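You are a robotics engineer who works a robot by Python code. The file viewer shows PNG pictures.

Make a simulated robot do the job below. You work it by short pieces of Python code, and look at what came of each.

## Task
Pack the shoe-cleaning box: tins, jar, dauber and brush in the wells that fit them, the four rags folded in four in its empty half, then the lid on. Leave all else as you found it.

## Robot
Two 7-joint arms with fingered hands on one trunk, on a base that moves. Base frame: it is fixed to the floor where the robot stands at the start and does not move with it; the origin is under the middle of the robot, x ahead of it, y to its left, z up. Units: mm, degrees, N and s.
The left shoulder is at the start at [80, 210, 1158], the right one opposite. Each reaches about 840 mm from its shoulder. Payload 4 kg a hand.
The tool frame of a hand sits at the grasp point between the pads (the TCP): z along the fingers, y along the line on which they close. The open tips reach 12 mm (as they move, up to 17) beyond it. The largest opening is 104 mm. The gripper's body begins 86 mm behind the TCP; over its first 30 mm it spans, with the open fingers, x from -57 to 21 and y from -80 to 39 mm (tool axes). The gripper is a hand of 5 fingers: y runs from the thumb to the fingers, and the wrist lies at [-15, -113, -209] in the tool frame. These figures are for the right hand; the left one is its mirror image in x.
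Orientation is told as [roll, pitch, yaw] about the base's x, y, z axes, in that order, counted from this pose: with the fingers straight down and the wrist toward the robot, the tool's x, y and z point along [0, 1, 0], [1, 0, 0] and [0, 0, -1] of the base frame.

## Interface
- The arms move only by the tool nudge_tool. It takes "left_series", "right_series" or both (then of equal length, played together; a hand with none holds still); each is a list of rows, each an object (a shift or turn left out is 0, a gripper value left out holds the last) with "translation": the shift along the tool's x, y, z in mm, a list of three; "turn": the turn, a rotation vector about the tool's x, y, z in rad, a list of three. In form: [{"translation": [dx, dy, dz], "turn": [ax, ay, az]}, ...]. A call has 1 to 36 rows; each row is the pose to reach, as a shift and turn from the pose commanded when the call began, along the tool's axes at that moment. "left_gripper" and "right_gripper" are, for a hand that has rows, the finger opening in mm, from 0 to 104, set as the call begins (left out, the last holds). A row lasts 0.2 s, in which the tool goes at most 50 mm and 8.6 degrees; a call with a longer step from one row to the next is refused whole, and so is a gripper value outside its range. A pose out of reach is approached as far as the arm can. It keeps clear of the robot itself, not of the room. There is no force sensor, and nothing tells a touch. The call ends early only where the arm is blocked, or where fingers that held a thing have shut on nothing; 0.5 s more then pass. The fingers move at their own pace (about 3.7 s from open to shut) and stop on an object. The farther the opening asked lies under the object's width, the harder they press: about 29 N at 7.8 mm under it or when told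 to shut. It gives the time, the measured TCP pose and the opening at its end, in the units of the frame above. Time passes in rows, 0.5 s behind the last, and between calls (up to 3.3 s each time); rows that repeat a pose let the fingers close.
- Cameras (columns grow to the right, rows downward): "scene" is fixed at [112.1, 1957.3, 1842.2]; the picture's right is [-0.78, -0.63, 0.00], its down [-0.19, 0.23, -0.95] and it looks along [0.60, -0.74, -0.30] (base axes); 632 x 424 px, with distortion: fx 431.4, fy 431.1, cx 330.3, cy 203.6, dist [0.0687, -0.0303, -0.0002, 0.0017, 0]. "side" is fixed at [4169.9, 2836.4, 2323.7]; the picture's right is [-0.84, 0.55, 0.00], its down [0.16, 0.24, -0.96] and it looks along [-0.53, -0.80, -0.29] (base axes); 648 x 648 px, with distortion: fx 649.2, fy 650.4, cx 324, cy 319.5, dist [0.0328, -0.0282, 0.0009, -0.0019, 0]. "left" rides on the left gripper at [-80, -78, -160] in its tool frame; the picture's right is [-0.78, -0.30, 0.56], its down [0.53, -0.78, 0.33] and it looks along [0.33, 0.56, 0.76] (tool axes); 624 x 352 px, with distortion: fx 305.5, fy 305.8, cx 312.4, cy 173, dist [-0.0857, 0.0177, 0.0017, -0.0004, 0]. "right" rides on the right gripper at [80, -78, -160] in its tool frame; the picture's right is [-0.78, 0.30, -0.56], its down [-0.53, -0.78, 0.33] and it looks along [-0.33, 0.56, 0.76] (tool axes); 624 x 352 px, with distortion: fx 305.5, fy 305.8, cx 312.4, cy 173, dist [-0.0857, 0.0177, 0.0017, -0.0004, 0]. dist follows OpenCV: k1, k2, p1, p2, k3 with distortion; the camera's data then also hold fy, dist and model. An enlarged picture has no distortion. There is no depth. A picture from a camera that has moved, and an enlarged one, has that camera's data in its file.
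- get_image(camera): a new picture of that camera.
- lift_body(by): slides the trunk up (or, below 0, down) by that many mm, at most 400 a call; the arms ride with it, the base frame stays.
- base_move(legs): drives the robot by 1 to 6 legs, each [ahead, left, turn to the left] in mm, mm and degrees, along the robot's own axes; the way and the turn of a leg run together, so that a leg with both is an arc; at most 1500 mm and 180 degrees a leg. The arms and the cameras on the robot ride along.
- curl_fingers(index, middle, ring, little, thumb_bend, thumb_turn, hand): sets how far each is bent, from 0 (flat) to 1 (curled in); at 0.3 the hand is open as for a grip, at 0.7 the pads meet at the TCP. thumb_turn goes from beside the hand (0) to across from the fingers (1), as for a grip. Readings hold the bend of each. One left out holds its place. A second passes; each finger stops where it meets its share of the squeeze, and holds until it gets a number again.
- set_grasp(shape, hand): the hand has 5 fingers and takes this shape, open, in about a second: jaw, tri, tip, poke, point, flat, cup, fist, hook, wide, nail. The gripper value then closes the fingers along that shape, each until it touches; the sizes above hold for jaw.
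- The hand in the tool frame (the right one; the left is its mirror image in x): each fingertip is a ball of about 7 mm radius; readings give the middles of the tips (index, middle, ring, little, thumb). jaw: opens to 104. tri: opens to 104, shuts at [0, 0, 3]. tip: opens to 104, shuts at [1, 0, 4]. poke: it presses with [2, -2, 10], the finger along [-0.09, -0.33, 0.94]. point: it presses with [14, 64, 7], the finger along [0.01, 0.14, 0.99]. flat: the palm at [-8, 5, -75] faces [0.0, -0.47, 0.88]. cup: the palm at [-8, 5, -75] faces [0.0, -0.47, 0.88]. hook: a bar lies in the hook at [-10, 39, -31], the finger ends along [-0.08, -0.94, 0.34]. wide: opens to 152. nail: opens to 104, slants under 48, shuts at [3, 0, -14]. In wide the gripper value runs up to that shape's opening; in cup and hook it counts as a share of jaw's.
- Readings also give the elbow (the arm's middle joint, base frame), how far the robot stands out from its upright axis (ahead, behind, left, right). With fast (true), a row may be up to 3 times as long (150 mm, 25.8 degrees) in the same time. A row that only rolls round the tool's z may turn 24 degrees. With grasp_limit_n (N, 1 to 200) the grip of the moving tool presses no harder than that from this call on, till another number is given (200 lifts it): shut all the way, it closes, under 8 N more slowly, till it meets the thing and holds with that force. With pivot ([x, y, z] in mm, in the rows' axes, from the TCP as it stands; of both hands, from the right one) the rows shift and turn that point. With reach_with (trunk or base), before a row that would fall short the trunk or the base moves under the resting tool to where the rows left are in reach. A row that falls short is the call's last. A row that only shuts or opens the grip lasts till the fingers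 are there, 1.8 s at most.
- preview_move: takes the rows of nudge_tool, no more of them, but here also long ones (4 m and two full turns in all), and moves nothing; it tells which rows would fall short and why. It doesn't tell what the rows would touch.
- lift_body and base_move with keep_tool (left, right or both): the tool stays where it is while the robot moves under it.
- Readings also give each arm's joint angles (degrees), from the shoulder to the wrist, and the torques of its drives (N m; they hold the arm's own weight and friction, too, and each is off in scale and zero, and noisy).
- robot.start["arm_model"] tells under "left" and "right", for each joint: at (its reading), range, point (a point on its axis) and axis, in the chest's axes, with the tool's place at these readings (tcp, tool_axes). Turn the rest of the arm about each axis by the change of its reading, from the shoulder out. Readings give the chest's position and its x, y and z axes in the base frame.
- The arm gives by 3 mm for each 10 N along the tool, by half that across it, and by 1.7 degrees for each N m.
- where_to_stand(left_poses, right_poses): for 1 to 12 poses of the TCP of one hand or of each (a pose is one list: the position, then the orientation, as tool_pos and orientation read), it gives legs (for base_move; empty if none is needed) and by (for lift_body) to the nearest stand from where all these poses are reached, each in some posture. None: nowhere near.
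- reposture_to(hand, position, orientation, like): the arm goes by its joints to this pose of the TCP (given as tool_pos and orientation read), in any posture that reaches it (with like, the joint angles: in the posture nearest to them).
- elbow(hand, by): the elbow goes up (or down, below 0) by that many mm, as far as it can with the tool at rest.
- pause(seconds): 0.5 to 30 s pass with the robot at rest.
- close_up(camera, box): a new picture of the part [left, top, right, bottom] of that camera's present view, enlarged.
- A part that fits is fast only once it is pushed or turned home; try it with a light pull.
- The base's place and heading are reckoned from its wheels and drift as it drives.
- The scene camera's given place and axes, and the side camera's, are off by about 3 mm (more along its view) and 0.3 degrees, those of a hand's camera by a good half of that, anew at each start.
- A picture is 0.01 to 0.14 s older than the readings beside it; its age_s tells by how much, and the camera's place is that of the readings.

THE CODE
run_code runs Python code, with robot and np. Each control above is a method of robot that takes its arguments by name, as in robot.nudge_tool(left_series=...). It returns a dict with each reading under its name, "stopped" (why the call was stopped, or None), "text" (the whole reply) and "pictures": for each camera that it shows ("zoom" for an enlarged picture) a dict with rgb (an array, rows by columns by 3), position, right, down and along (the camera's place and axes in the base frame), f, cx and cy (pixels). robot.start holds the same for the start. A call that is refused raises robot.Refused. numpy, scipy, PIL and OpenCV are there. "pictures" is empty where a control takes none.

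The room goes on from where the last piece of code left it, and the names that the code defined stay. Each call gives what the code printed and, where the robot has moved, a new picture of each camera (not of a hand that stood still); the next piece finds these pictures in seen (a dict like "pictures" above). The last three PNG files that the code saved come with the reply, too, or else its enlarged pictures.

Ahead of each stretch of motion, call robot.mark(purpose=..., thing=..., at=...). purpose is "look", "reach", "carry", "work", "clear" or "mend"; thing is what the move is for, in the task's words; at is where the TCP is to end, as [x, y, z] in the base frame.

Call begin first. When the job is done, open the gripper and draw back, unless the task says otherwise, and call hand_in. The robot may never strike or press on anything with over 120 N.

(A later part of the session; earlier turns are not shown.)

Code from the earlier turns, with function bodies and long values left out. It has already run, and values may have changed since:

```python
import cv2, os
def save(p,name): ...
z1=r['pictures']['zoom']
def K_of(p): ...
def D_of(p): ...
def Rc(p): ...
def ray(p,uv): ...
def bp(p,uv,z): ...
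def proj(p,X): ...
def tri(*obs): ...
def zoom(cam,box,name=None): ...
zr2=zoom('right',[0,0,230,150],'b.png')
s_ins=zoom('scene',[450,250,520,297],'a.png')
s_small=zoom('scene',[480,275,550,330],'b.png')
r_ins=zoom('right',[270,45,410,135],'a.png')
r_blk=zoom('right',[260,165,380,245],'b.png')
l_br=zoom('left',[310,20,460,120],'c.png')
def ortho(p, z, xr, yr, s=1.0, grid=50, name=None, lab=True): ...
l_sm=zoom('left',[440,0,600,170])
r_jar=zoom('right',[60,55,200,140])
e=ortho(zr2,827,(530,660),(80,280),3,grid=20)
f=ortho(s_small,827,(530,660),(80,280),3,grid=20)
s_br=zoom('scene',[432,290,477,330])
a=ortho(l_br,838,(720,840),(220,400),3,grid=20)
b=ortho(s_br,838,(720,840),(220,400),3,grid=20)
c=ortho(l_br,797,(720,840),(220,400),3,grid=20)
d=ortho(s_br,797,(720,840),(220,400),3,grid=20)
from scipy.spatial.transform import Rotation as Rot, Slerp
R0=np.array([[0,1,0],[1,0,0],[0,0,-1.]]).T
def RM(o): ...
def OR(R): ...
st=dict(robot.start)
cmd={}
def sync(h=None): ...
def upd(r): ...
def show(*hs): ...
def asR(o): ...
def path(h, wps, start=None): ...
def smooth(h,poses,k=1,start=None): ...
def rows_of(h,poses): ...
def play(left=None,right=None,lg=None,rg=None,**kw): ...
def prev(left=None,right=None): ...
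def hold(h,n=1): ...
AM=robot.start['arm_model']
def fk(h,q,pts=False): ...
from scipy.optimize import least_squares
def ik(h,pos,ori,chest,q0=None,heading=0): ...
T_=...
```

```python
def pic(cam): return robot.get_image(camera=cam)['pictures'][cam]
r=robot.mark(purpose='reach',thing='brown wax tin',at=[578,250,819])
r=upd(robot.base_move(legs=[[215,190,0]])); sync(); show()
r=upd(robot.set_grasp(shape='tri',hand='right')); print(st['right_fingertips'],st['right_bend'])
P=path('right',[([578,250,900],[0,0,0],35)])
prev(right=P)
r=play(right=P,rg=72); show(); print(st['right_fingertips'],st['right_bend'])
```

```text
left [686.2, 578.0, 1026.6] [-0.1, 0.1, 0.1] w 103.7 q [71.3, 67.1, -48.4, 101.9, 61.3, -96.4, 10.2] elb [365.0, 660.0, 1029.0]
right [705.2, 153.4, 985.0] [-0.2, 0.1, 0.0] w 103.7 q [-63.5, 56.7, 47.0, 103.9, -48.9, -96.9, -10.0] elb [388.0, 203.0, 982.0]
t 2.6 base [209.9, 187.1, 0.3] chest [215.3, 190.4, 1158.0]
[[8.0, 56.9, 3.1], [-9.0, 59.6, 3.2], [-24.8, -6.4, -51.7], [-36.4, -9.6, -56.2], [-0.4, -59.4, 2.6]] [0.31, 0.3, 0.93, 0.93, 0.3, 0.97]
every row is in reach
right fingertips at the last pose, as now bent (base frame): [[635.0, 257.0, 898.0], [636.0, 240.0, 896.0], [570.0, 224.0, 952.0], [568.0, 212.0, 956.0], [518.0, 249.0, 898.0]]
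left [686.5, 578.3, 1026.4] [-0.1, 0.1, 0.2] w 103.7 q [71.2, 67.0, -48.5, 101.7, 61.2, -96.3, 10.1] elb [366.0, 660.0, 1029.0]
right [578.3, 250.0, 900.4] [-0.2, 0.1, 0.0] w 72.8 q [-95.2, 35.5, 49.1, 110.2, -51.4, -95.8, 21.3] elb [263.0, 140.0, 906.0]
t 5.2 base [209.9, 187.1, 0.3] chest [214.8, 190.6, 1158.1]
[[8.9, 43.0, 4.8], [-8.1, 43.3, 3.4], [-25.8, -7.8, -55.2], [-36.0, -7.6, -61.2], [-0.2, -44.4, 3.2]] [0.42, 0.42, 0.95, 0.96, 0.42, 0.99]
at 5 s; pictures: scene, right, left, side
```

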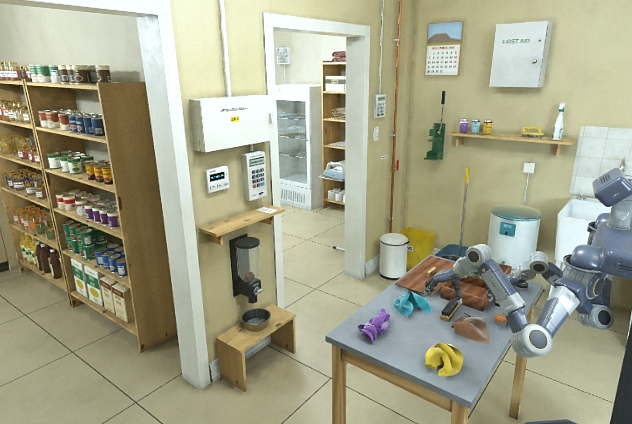

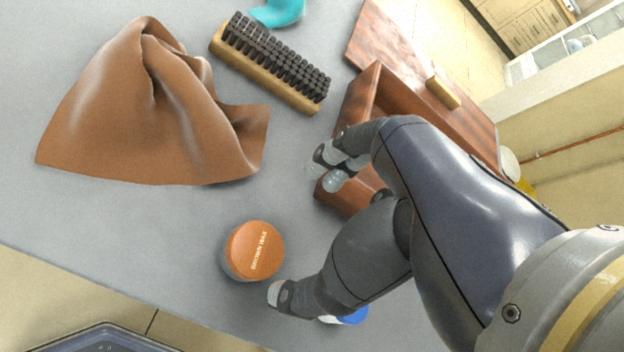

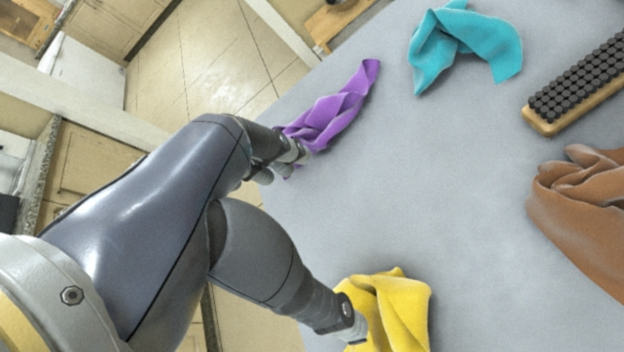

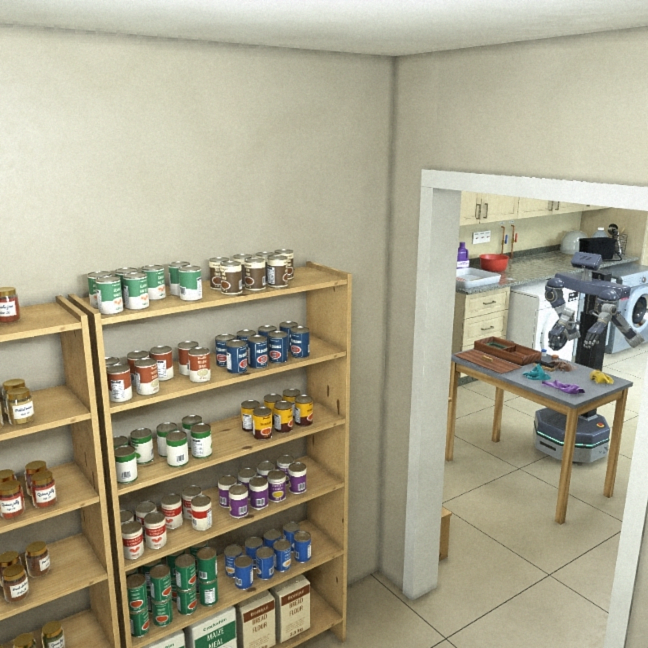

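```python
def tiles(cam,pts,maxbox=None):
    p=pic(cam); H,W=p['rgb'].shape[:2]
    uv=proj(p,pts); uv=uv[uv[:,0]>-1e3]
    x0,y0=np.maximum(uv.min(0)-3,0); x1,y1=np.minimum(uv.max(0)+3,[W,H])
    bw,bh=maxbox or (W,H)
    nx=int(np.ceil((x1-x0)/bw)); ny=int(np.ceil((y1-y0)/bh))
    out=[]
    for i in range(nx):
        for j in range(ny):
            b=[max(0,x0+(x1-x0)*i/nx-3),max(0,y0+(y1-y0)*j/ny-3),min(W,x0+(x1-x0)*(i+1)/nx+3),min(H,y0+(y1-y0)*(j+1)/ny+3)]
            if b[2]-b[0]<8 or b[3]-b[1]<8: continue
            out.append(fixcam(cam,zoom(cam,b)))
    return out
CORR={}
def fixcam(cam,p):
    if cam in CORR:
        Rr,t=CORR[cam]; p=dict(p)
        p['position']=Rr@np.array(p['position'])+t
        for k in ('right','down','along'): p[k]=Rr@np.array(p[k])
    return p
def drawgrid(im,xr,yr,s,grid,lab=True):
    ov=im.copy()
    X=range(int(np.ceil(xr[0]/grid)*grid),int(xr[1]),grid); Y=range(int(np.ceil(yr[0]/grid)*grid),int(yr[1]),grid)
    for x in X:
        v=int(round((xr[1]-x)*s)); cv2.line(ov,(0,v),(im.shape[1],v),(255,255,255),1)
    for y in Y:
        u=int(round((yr[1]-y)*s)); cv2.line(ov,(u,0),(u,im.shape[0]),(255,255,255),1)
    im=cv2.addWeighted(ov,0.3,im,0.7,0)
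    if lab:
        for x in X: cv2.putText(im,str(x),(2,int(round((xr[1]-x)*s))-2),0,0.4,(255,0,0),1,cv2.LINE_AA)
        for y in Y: cv2.putText(im,str(y),(int(round((yr[1]-y)*s))+1,12),0,0.4,(255,0,0),1,cv2.LINE_AA)
    return im
def top(cam,z,xr,yr,s=3,grid=20,name=None,maxbox=(260,150),circ=(),T=None):
    g=np.array([[x,y,z] for x in np.linspace(*xr,12) for y in np.linspace(*yr,12)])
    if T is None: T=tiles(cam,g,maxbox if cam in('left','right') else (110,75))
    xs=np.arange(xr[1],xr[0],-1/s); ys=np.arange(yr[1],yr[0],-1/s)
    Y,X=np.meshgrid(ys,xs); W=np.c_[X.ravel(),Y.ravel(),np.full(X.size,z)]
    im=np.zeros(X.shape+(3,),np.uint8); best=np.zeros(X.shape)
    for p in T:
        uv=proj(p,W).reshape(X.shape+(2,)).astype(np.float32); h,w=p['rgb'].shape[:2]
        m=np.minimum(np.minimum(uv[...,0],w-1-uv[...,0]),np.minimum(uv[...,1],h-1-uv[...,1]))
        a=cv2.remap(np.ascontiguousarray(p['rgb']),uv[...,0],uv[...,1],cv2.INTER_CUBIC)
        k=m>best; im[k]=a[k]; best[k]=m[k]
    if grid: im=drawgrid(im,xr,yr,s,grid)
    for (cx,cy,d) in circ:
        for a in np.arange(0,360,10):
            u=(yr[1]-cy-d/2*np.sin(np.radians(a)))*s; v=(xr[1]-cx-d/2*np.cos(np.radians(a)))*s
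            cv2.circle(im,(int(round(u*16)),int(round(v*16))),14,(255,0,255),-1,cv2.LINE_AA,4)
    if name: save(im,name)
    return im
a=top('right',828.5,(535,625),(205,295),6,10,circ=[(578.5,250.5,46.5)])
b=top('right',797.5,(535,625),(205,295),6,10,circ=[(578.5,250.5,46.5)])
save(np.hstack([a,b]),'a.png')
a=top('right',838,(720,840),(220,400),3,20); b=top('left',838,(720,840),(220,400),3,20)
c=top('right',797,(640,840),(150,330),3,20); d=top('right',857,(640,840),(150,330),3,20)
save(np.vstack([np.hstack([a,b]),np.hstack([c,d])]),'b.png')
zoom('scene',[480,245,570,335],'c.png');
```

```text
at 5 s; pictures: a.png, b.png, c.png
```

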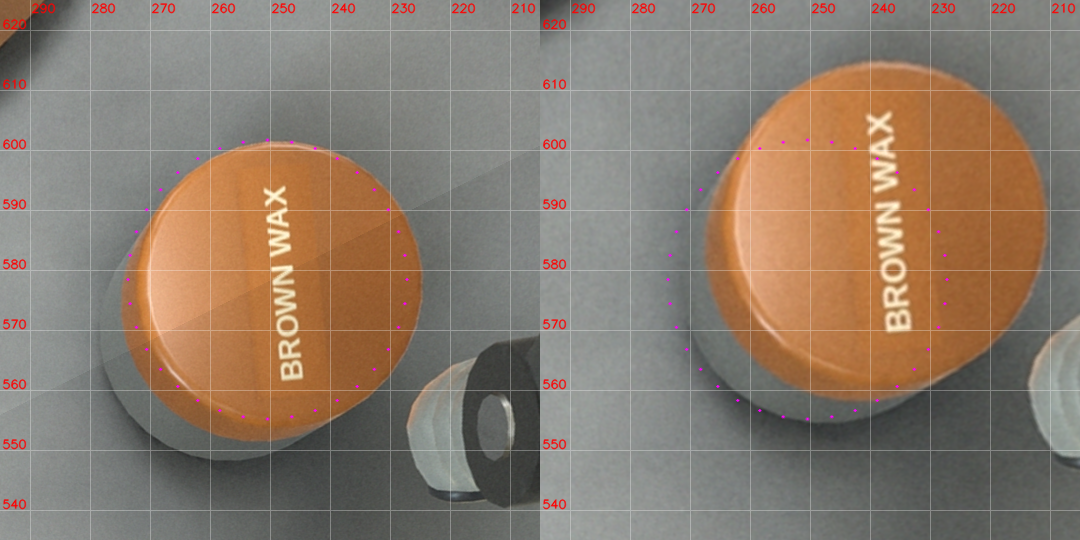

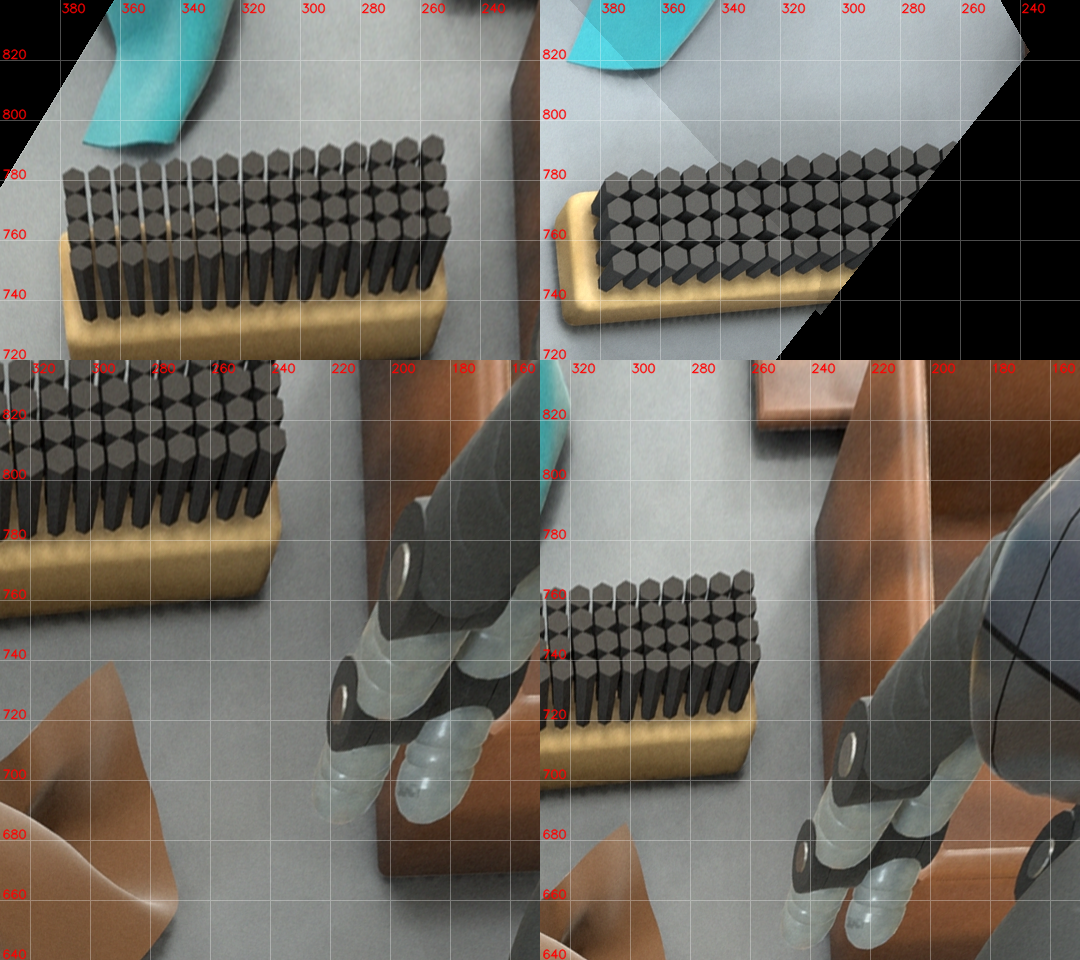

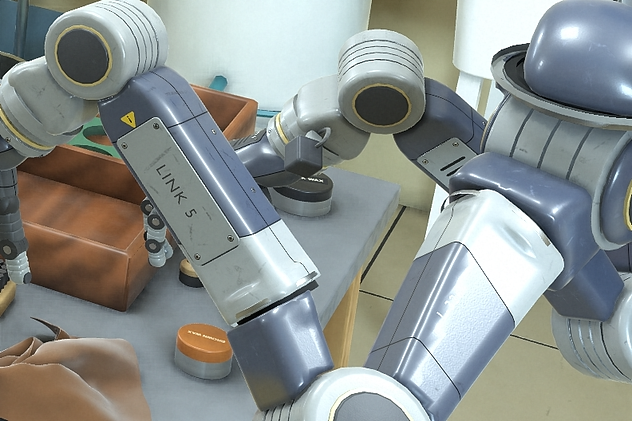

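```python
P=path('right',[([577.5,247.6,850],[0,0,0],25),([577.5,247.6,823.5],None,14)])
r=play(right=P)
r=play(right=hold('right',1),rg=36,grasp_limit_n=12); show('right'); print(st['right_fingertips'])
if st['right_width']>50: r=play(right=hold('right',2)); show('right')
g0=zoom('right',[240,160,380,290],'a.png')
print(st['right_fingertips'])
top('right',828.5,(535,625),(205,295),6,10,circ=[(578,247.8,46.5)],name='b.png');
```

```text
right [576.6, 247.0, 824.1] [-0.2, 0.1, 0.1] w 40.3 q [-91.5, 18.6, 42.0, 106.2, -39.0, -91.0, 37.0] elb [277.0, 60.0, 869.0]
t 9.0 base [209.9, 187.1, 0.3] chest [214.9, 190.4, 1158.3]
[[8.9, 26.6, 4.6], [-9.1, 25.1, 2.7], [-24.6, -6.9, -60.7], [-35.3, -6.6, -67.5], [0.4, -29.7, 3.4]]
[[8.9, 26.6, 4.6], [-9.1, 25.1, 2.7], [-24.6, -6.9, -60.7], [-35.3, -6.6, -67.5], [0.4, -29.7, 3.4]]
at 9 s; pictures: scene, right, side, a.png, b.png
```

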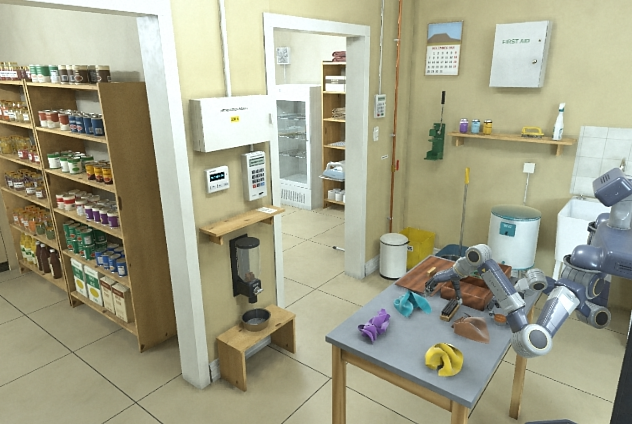

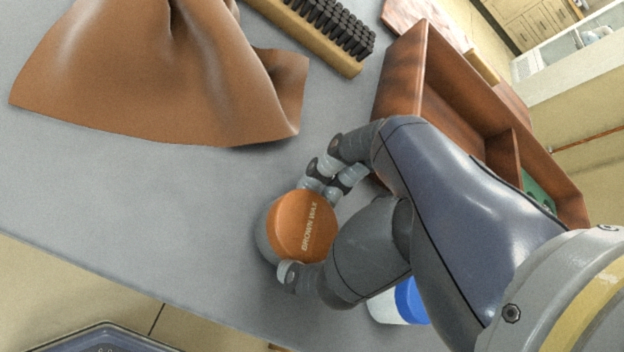

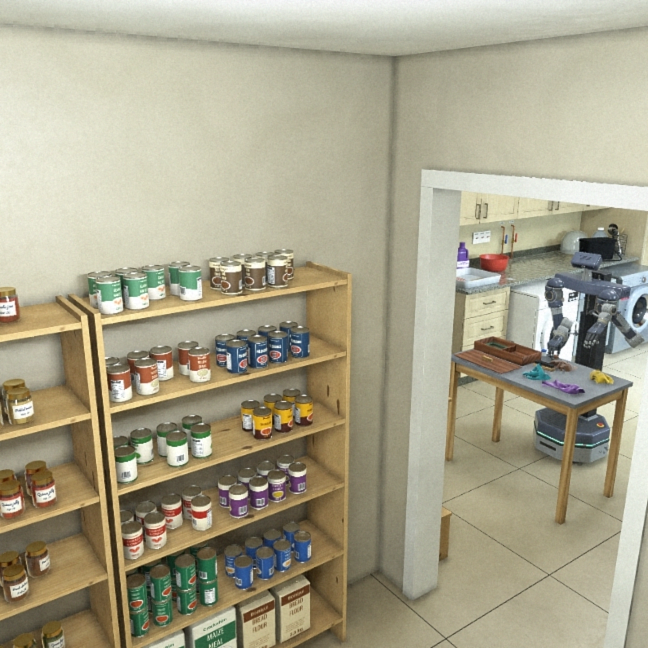

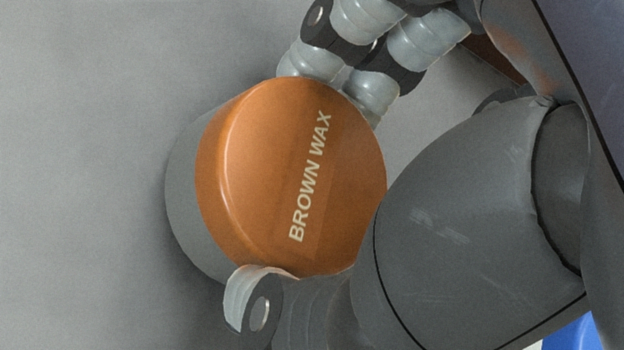

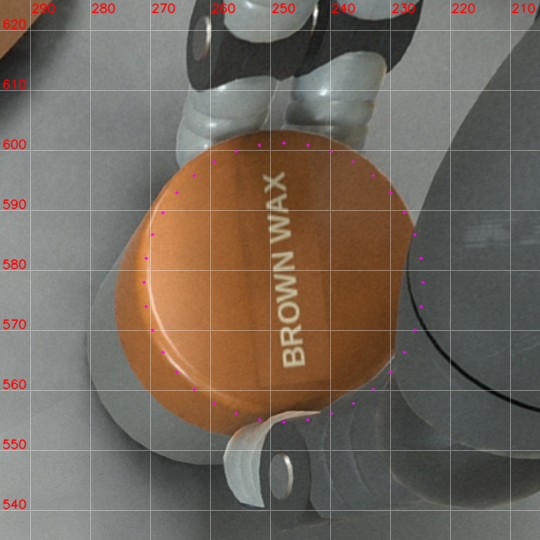

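```python
robot.mark(purpose='carry',thing='brown wax tin',at=[803,-109,836])
P=path('right',[([582,240,870],None,25),([610,195,915],None,40),([780,-75,915],None,45),([802,-109,890],None,30),([802,-109,868],None,15)])
P=smooth('right',P)
r=play(right=P); show('right')
W={'big':(802.7,-42.3,61),'med':(805.5,-106.8,50),'jar':(832.8,-163.3,38),'dau':(780.3,-166,28)}
T=tiles('right',np.array([[x,y,821] for x in (700,880) for y in(-200,10)]),(200,120))
top('right',821,(700,880),(-200,10),5,10,circ=W.values(),name='a.png',T=T);
```

```text
right [801.4, -109.2, 868.2] [-0.2, 0.1, 0.1] w 39.5 q [-19.1, 48.2, 53.8, 85.5, -17.0, -83.9, -38.1] elb [492.0, 65.0, 949.0]
t 12.7 base [209.9, 187.1, 0.3] chest [215.9, 189.8, 1157.6]
at 13 s; pictures: scene, right, side, a.png
```

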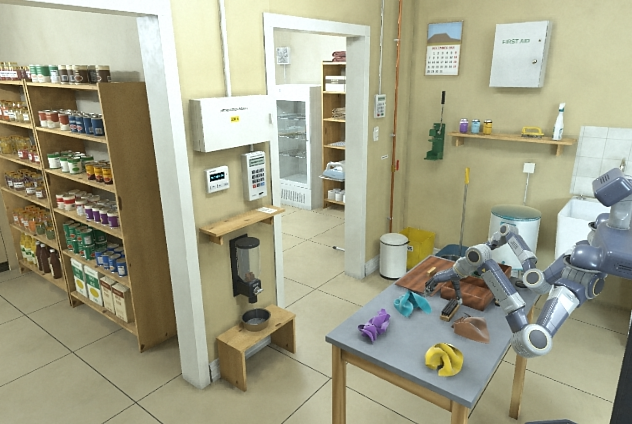

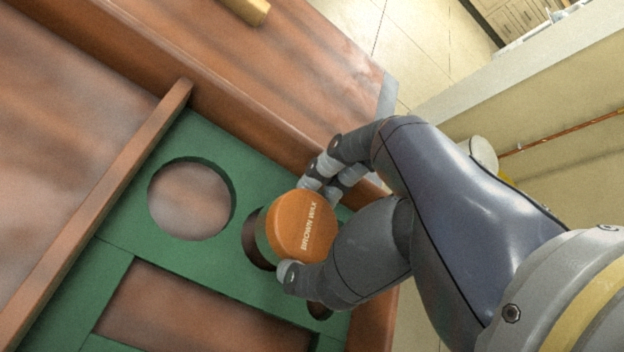

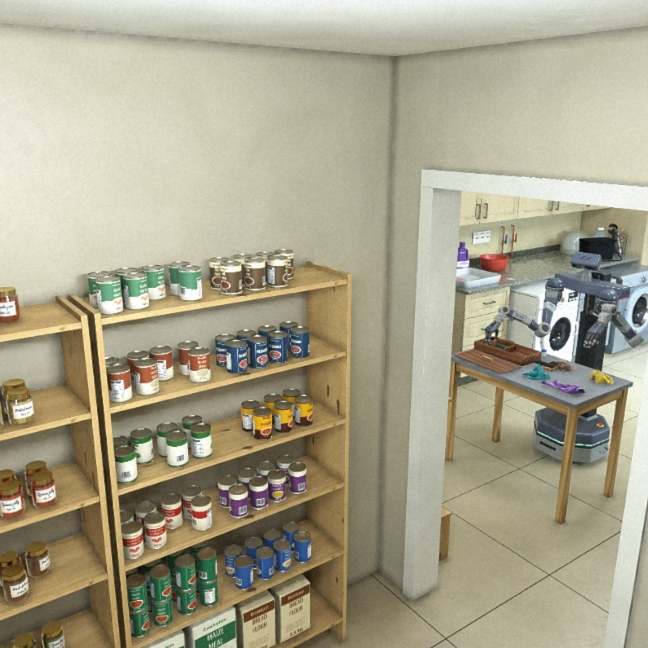

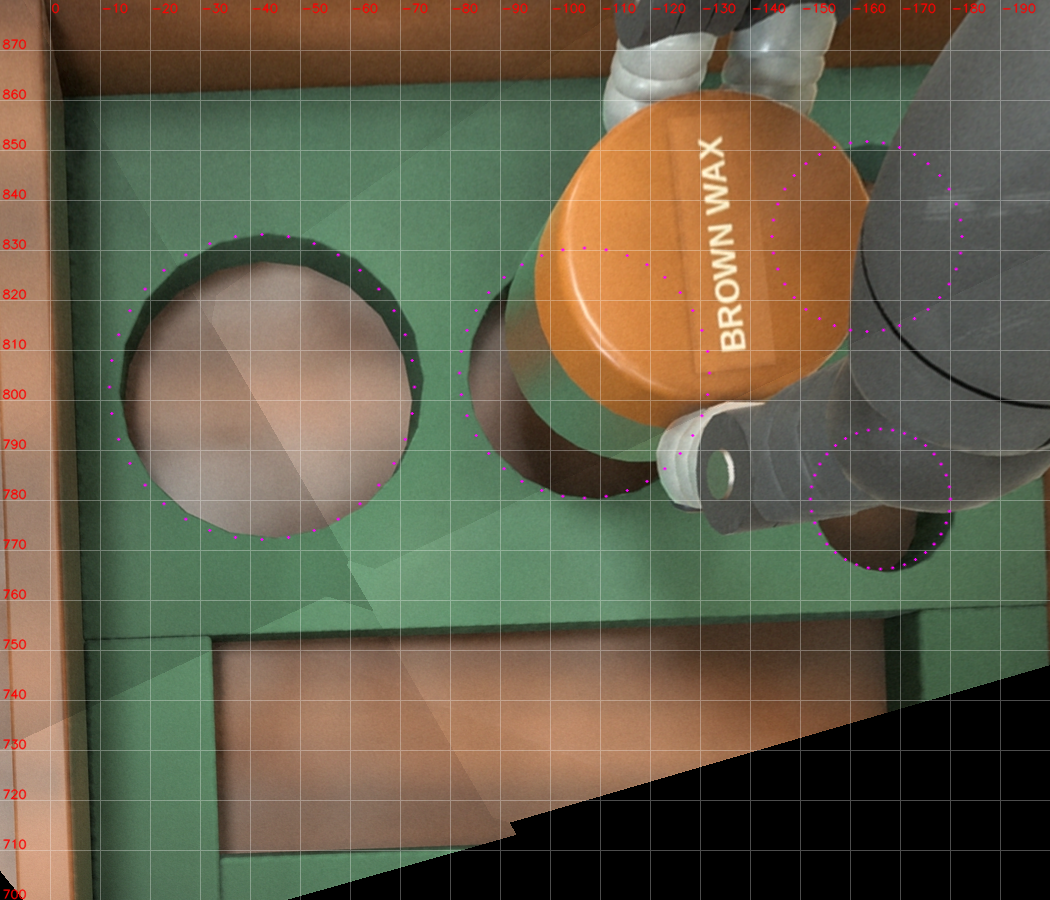

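```python
W={'big':(802.8,-44.2,61),'med':(805.3,-108.5,50),'jar':(832.5,-164.5,38),'dau':(780,-167,28)}
a=top('right',841.6,(765,845),(-150,-70),6,10,circ=[(805,-109.5,46)],T=T)
b=top('right',872.6,(765,845),(-150,-70),6,10,circ=[(805,-109.5,46.5)],T=T)
save(np.hstack([a,b]),'a.png')
```

```text
at 13 s; pictures: a.png
```

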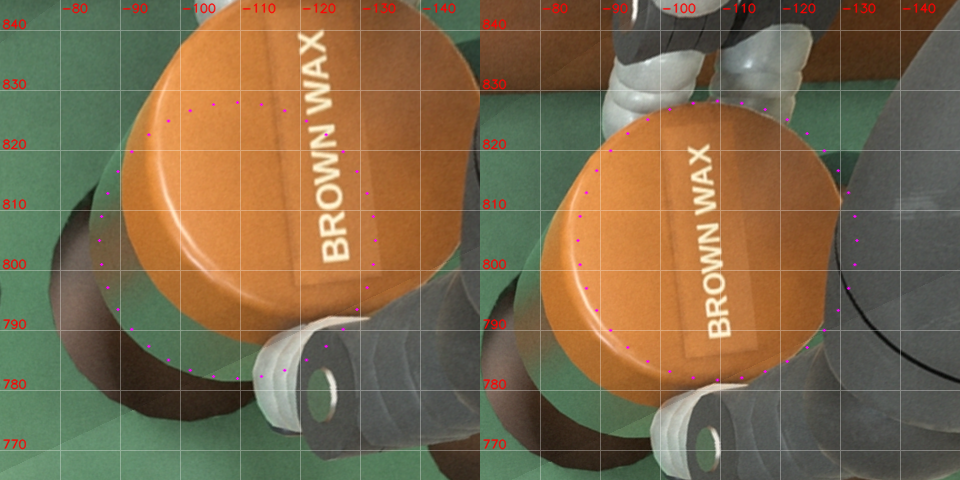

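```python
P=path('right',[([802.7,-109.7,852],None,9),([802.7,-109.7,836],None,6)])
r=play(right=P); show('right')
zoom('right',[220,150,380,290],'a.png')
top('right',840.3,(765,845),(-150,-70),6,10,circ=[(805.3,-108.5,46.5)],name='b.png');
```

```text
right [801.8, -110.5, 836.0] [-0.2, 0.2, 0.1] w 41.0 q [-19.4, 44.7, 55.0, 83.3, -14.5, -79.3, -38.1] elb [479.0, 62.0, 936.0]
t 14.2 base [209.9, 187.1, 0.3] chest [215.9, 189.6, 1157.6]
at 14 s; pictures: scene, right, side, a.png, b.png
```

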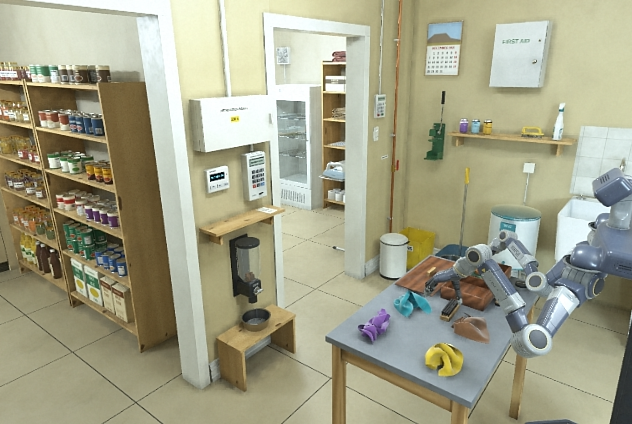

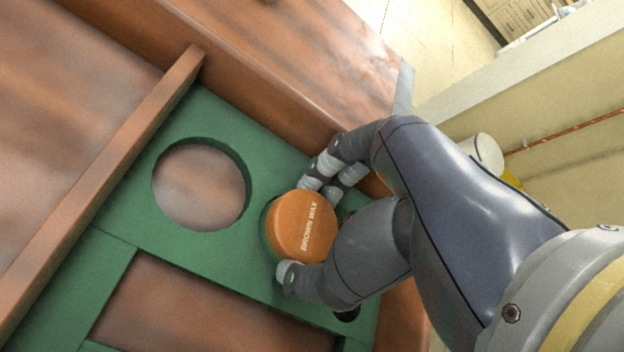

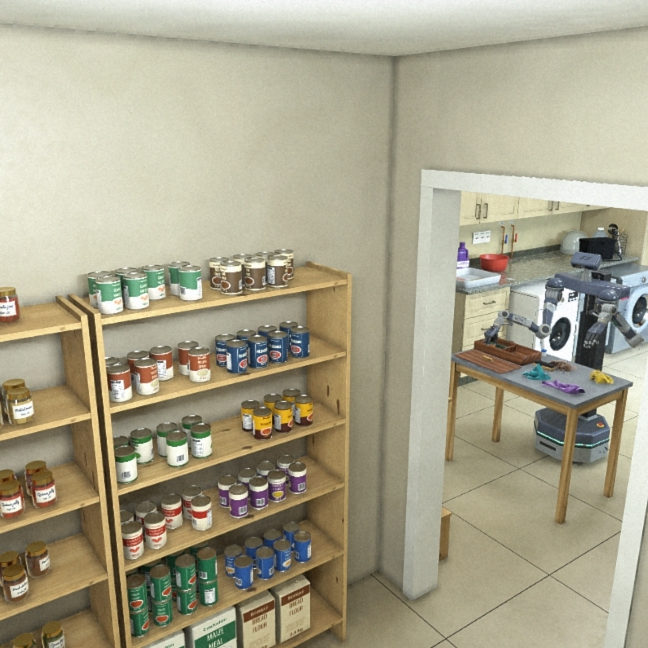

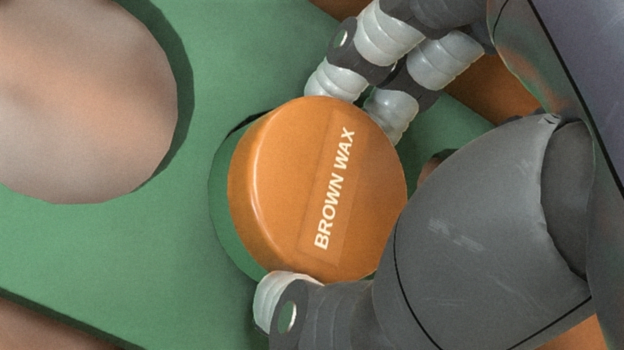

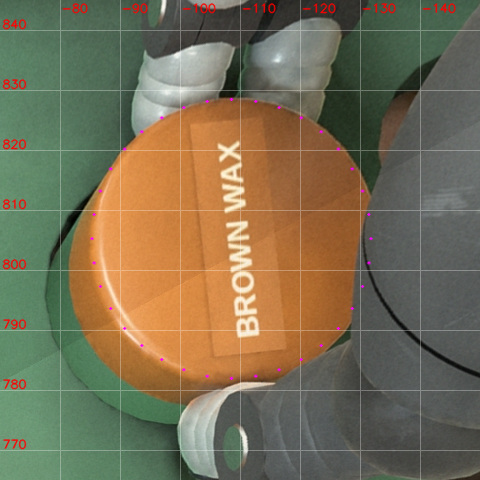

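```python
robot.mark(purpose='clear',thing='brown wax tin',at=[802,-110,895])
r=play(right=hold('right',1),rg=58)
r=play(right=path('right',[([802,-110,895],None,25)]))
robot.mark(purpose='reach',thing='black wax tin',at=[600,-121,826])
P=smooth('right',path('right',[([770,-112,908],None,40),([625,-120,908],None,40),([600,-121,890],None,25),([600,-121,868],None,20)]))
r=play(right=P,rg=82); show('right')
T=tiles('right',np.array([[x,y,z] for x in (560,645) for y in(-165,-80) for z in (797,831)]),(260,200))
a=top('right',830.5,(560,645),(-165,-80),6,10,circ=[(602.5,-120.5,57)],T=T)
b=top('right',797.5,(560,645),(-165,-80),6,10,circ=[(602.5,-120.5,56.5)],T=T)
save(np.hstack([a,b]),'a.png')
zoom('scene',[440,235,540,310],'b.png');
```

```text
right [599.4, -122.0, 868.4] [-0.2, 0.1, 0.0] w 81.9 q [-35.7, 23.6, 76.8, 125.9, 2.6, -104.0, -44.5] elb [376.0, 62.0, 881.0]
t 19.0 base [209.9, 187.1, 0.3] chest [215.2, 189.7, 1157.9]
at 19 s; pictures: scene, right, side, a.png, b.png
```

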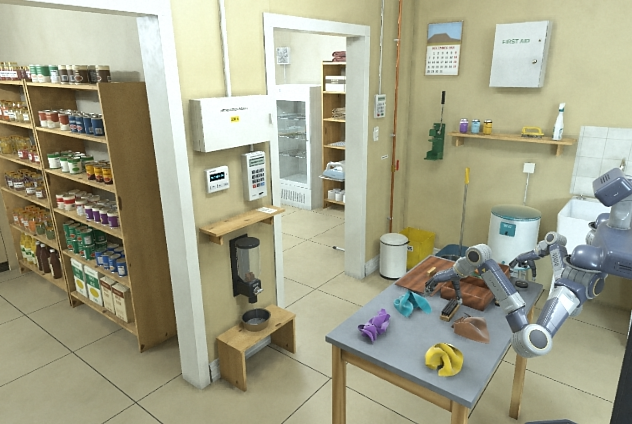

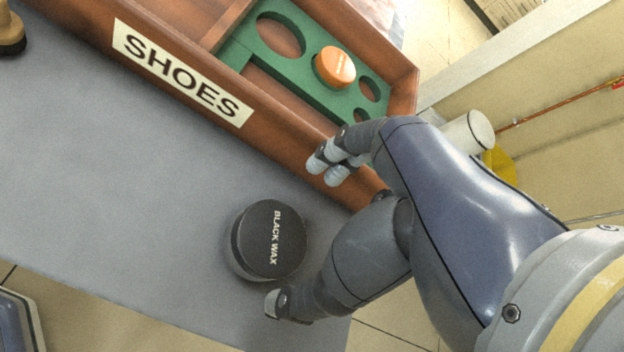

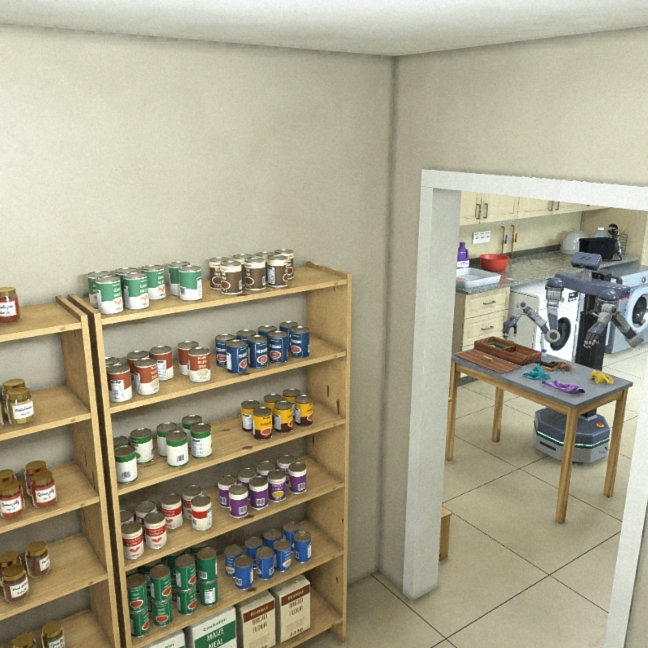

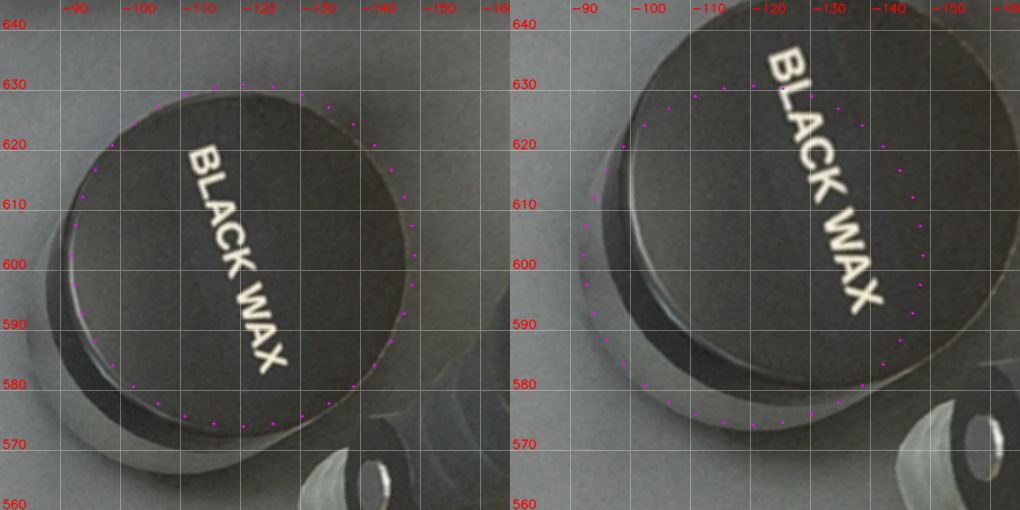

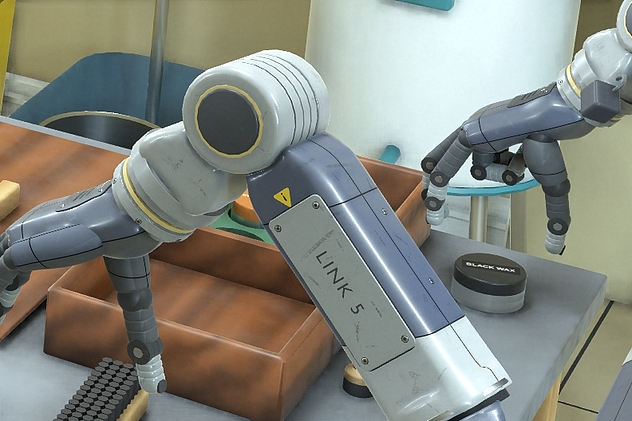

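```python
r=play(right=path('right',[([598.6,-120.4,826.5],None,15)]))
r=play(right=hold('right',1),rg=46,grasp_limit_n=12); show('right'); print(st['right_fingertips'])
zg=st['right_tool_pos'][2]
robot.mark(purpose='carry',thing='black wax tin',at=[800,-45,838])
P=smooth('right',path('right',[([598.6,-120.4,870],None,25),([615,-112,912],None,40),([780,-52,912],None,45),([800,-45,890],None,30),([800,-45,866],None,15)]))
r=play(right=P); show('right')
T=tiles('right',np.array([[x,y,z] for x in (760,845) for y in(-90,0) for z in (821,870)]),(260,200))
dz=st['right_tool_pos'][2]-zg
a=top('right',821,(760,845),(-90,0),4,10,circ=[W['big']],T=T)
b=top('right',797.5+dz,(760,845),(-90,0),4,10,circ=[(802.8,-44.2,56.5)],T=T)
c=top('right',830.5+dz,(760,845),(-90,0),4,10,circ=[(802.8,-44.2,57)],T=T)
save(np.hstack([a,b,c]),'a.png')
```

```text
right [598.3, -121.2, 827.2] [-0.2, 0.2, 0.0] w 49.4 q [-53.9, 14.6, 93.2, 122.6, 9.6, -93.5, -40.1] elb [322.0, 53.0, 868.0]
t 21.5 base [209.9, 187.1, 0.3] chest [215.0, 189.6, 1157.9]
[[9.0, 31.6, 4.3], [-9.0, 30.2, 4.7], [-24.5, -6.8, -61.3], [-35.7, -8.6, -66.7], [-0.3, -35.1, 2.6]]
right [799.8, -45.6, 866.2] [0.1, 0.1, 0.1] w 49.2 q [-27.9, 44.6, 51.5, 88.6, -18.6, -82.5, -28.6] elb [464.0, 87.0, 936.0]
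t 24.3 base [209.9, 187.1, 0.3] chest [215.9, 189.7, 1158.5]
at 24 s; pictures: scene, right, side, a.png
```

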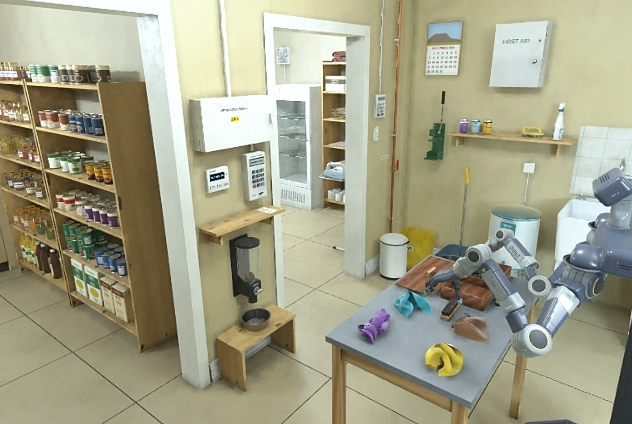

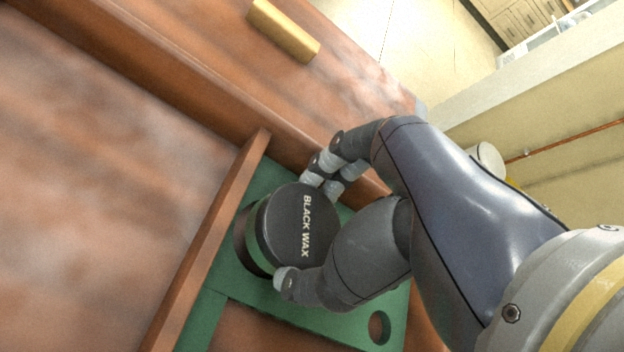

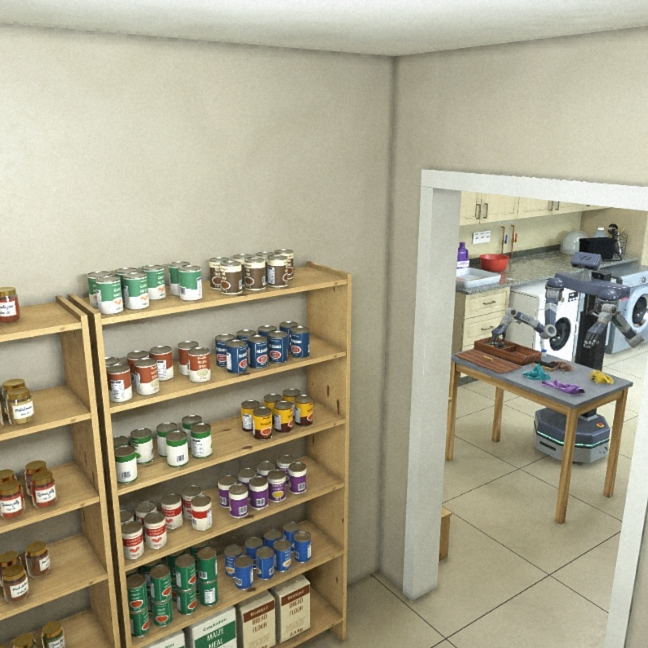

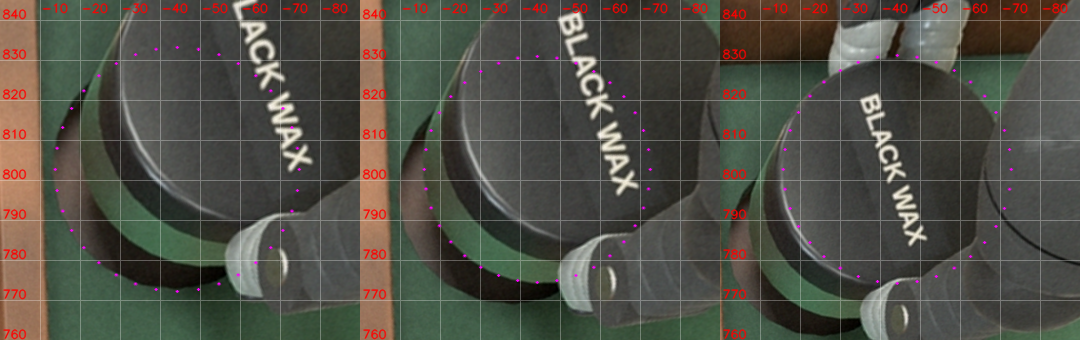

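```python
r=play(right=path('right',[([800.5,-45.2,851],None,8),([800.6,-45.2,839],None,6)])); show('right')
a=top('right',842.3,(760,845),(-90,0),5,10,circ=[(802.8,-44.2,57)],name='b.png')
ok=abs(st['right_tool_pos'][2]-839)<1.5
if ok:
    robot.mark(purpose='clear',thing='black wax tin',at=[800,-45,900])
    r=play(right=hold('right',1),rg=65)
    r=play(right=path('right',[([799,-45,895],None,20)]))
    robot.mark(purpose='reach',thing='jar',at=[570,147,840])
    P=smooth('right',path('right',[([775,-25,912],None,40),([595,127,912],[0,0,10],45),([570,147,895],None,25),([570,147,875],None,20)]))
    r=play(right=P,rg=60); show('right')
    T=tiles('right',np.array([[x,y,z] for x in (540,660) for y in(85,180) for z in (797,841)]),(260,200))
    a=top('right',841,(540,660),(85,180),5,10,circ=[(572.5,148.5,34),(635,106,15.5)],T=T)
    b=top('right',797.5,(540,660),(85,180),5,10,circ=[(572.5,148.5,34),(635,106,24)],T=T)
    save(np.hstack([a,b]),'a.png')
```

```text
right [800.1, -45.7, 839.2] [0.0, 0.1, 0.1] w 49.0 q [-28.5, 41.4, 52.5, 86.9, -16.5, -78.5, -28.1] elb [452.0, 83.0, 926.0]
t 25.8 base [209.9, 187.1, 0.3] chest [215.9, 189.8, 1158.5]
right [569.4, 146.2, 875.7] [0.2, -0.1, 10.0] w 61.0 q [-81.9, 9.2, 46.1, 128.8, -20.9, -99.0, 14.1] elb [284.0, 14.0, 860.0]
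t 30.8 base [209.9, 187.1, 0.3] chest [214.9, 189.7, 1158.0]
at 31 s; pictures: scene, right, side, b.png, a.png
```

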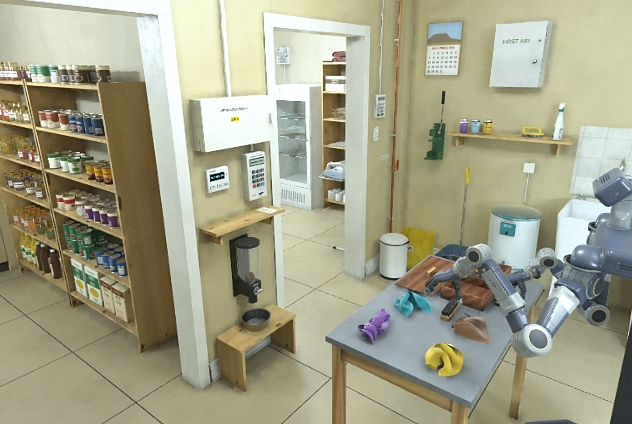

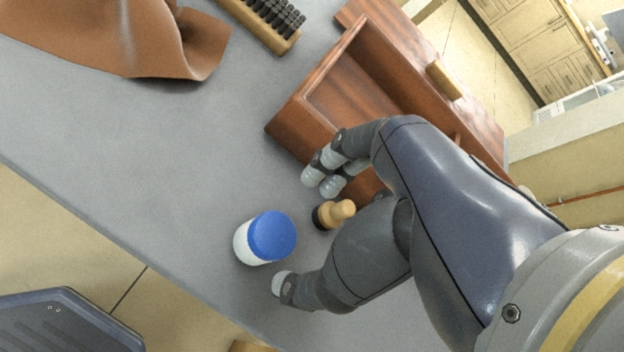

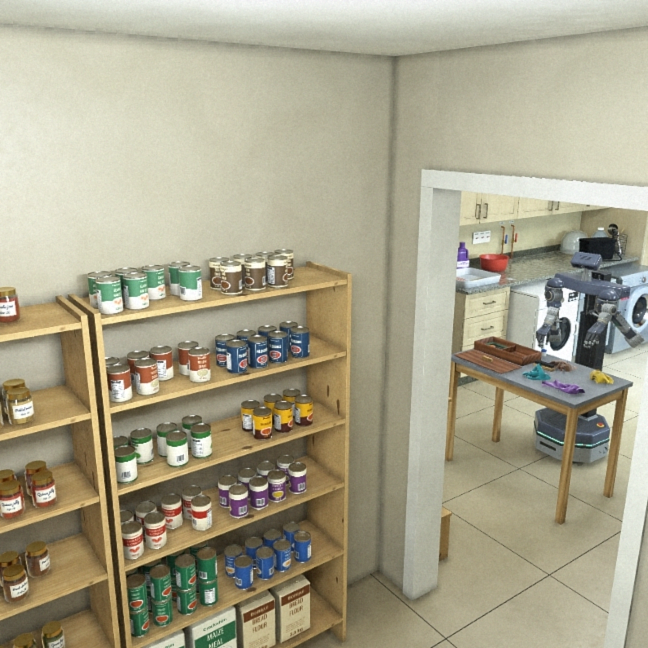

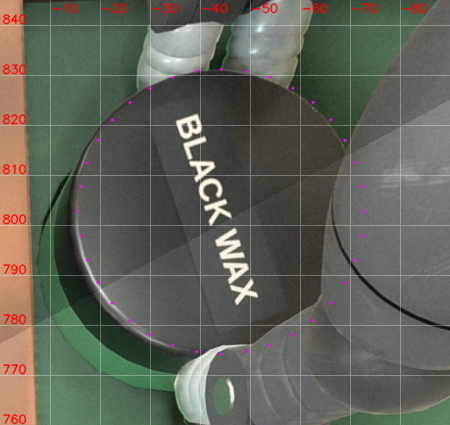

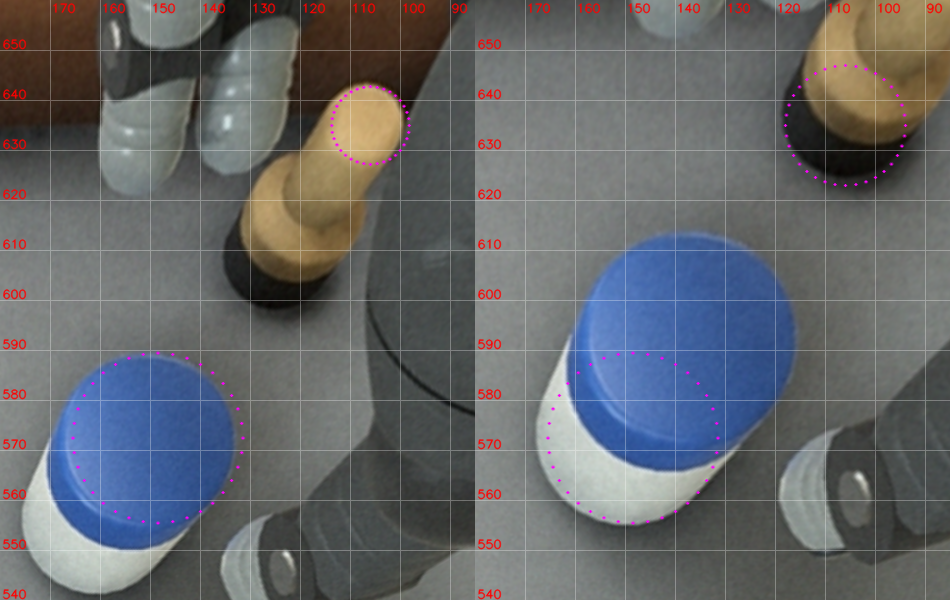

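```python
r=play(right=path('right',[([570.2,149,838],None,14)]))
r=play(right=hold('right',1),rg=22,grasp_limit_n=10); show('right'); print(st['right_fingertips'])
zg=st['right_tool_pos'][2]
robot.mark(purpose='carry',thing='jar',at=[832,-167,852])
P=smooth('right',path('right',[([570.2,149,885],None,25),([595,120,922],None,40),([810,-140,922],[0,0,45],45),([831.5,-167,905],None,25),([831.5,-167,880],None,13)]))
prev(right=P)
r=play(right=P); show('right')
T=tiles('right',np.array([[x,y,z] for x in (760,870) for y in(-200,-125) for z in (821,880)]),(260,200))
dz=st['right_tool_pos'][2]-zg
a=top('right',821,(760,870),(-200,-125),5,10,circ=[W['jar'],W['dau']],T=T)
b=top('right',797.5+dz,(760,870),(-200,-125),5,10,circ=[(832.5,-164.5,34)],T=T)
c=top('right',841+dz,(760,870),(-200,-125),5,10,circ=[(832.5,-164.5,34)],T=T)
save(np.hstack([a,b,c]),'a.png')
```

```text
right [569.3, 148.4, 838.6] [0.0, 0.1, 10.1] w 28.7 q [-83.8, 0.1, 44.9, 125.4, -16.9, -91.9, 23.2] elb [278.0, -34.0, 858.0]
t 33.3 base [209.9, 187.1, 0.3] chest [214.9, 189.9, 1158.0]
[[8.3, 21.4, 3.5], [-8.8, 18.7, 4.0], [-26.3, -7.3, -60.7], [-35.4, -8.8, -66.5], [-0.2, -24.2, 3.2]]
every row is in reach
right fingertips at the last pose, as now bent (base frame): [[839.0, -146.0, 876.0], [851.0, -161.0, 876.0], [844.0, -190.0, 941.0], [851.0, -199.0, 947.0], [814.0, -185.0, 877.0]]
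right [830.7, -168.0, 879.7] [0.0, -0.1, 45.2] w 27.6 q [9.7, 64.0, 45.1, 49.9, -2.9, -98.3, -81.6] elb [555.0, -52.0, 1014.0]
t 37.1 base [209.9, 187.1, 0.3] chest [216.2, 189.1, 1158.4]
at 37 s; pictures: scene, right, side, a.png
```

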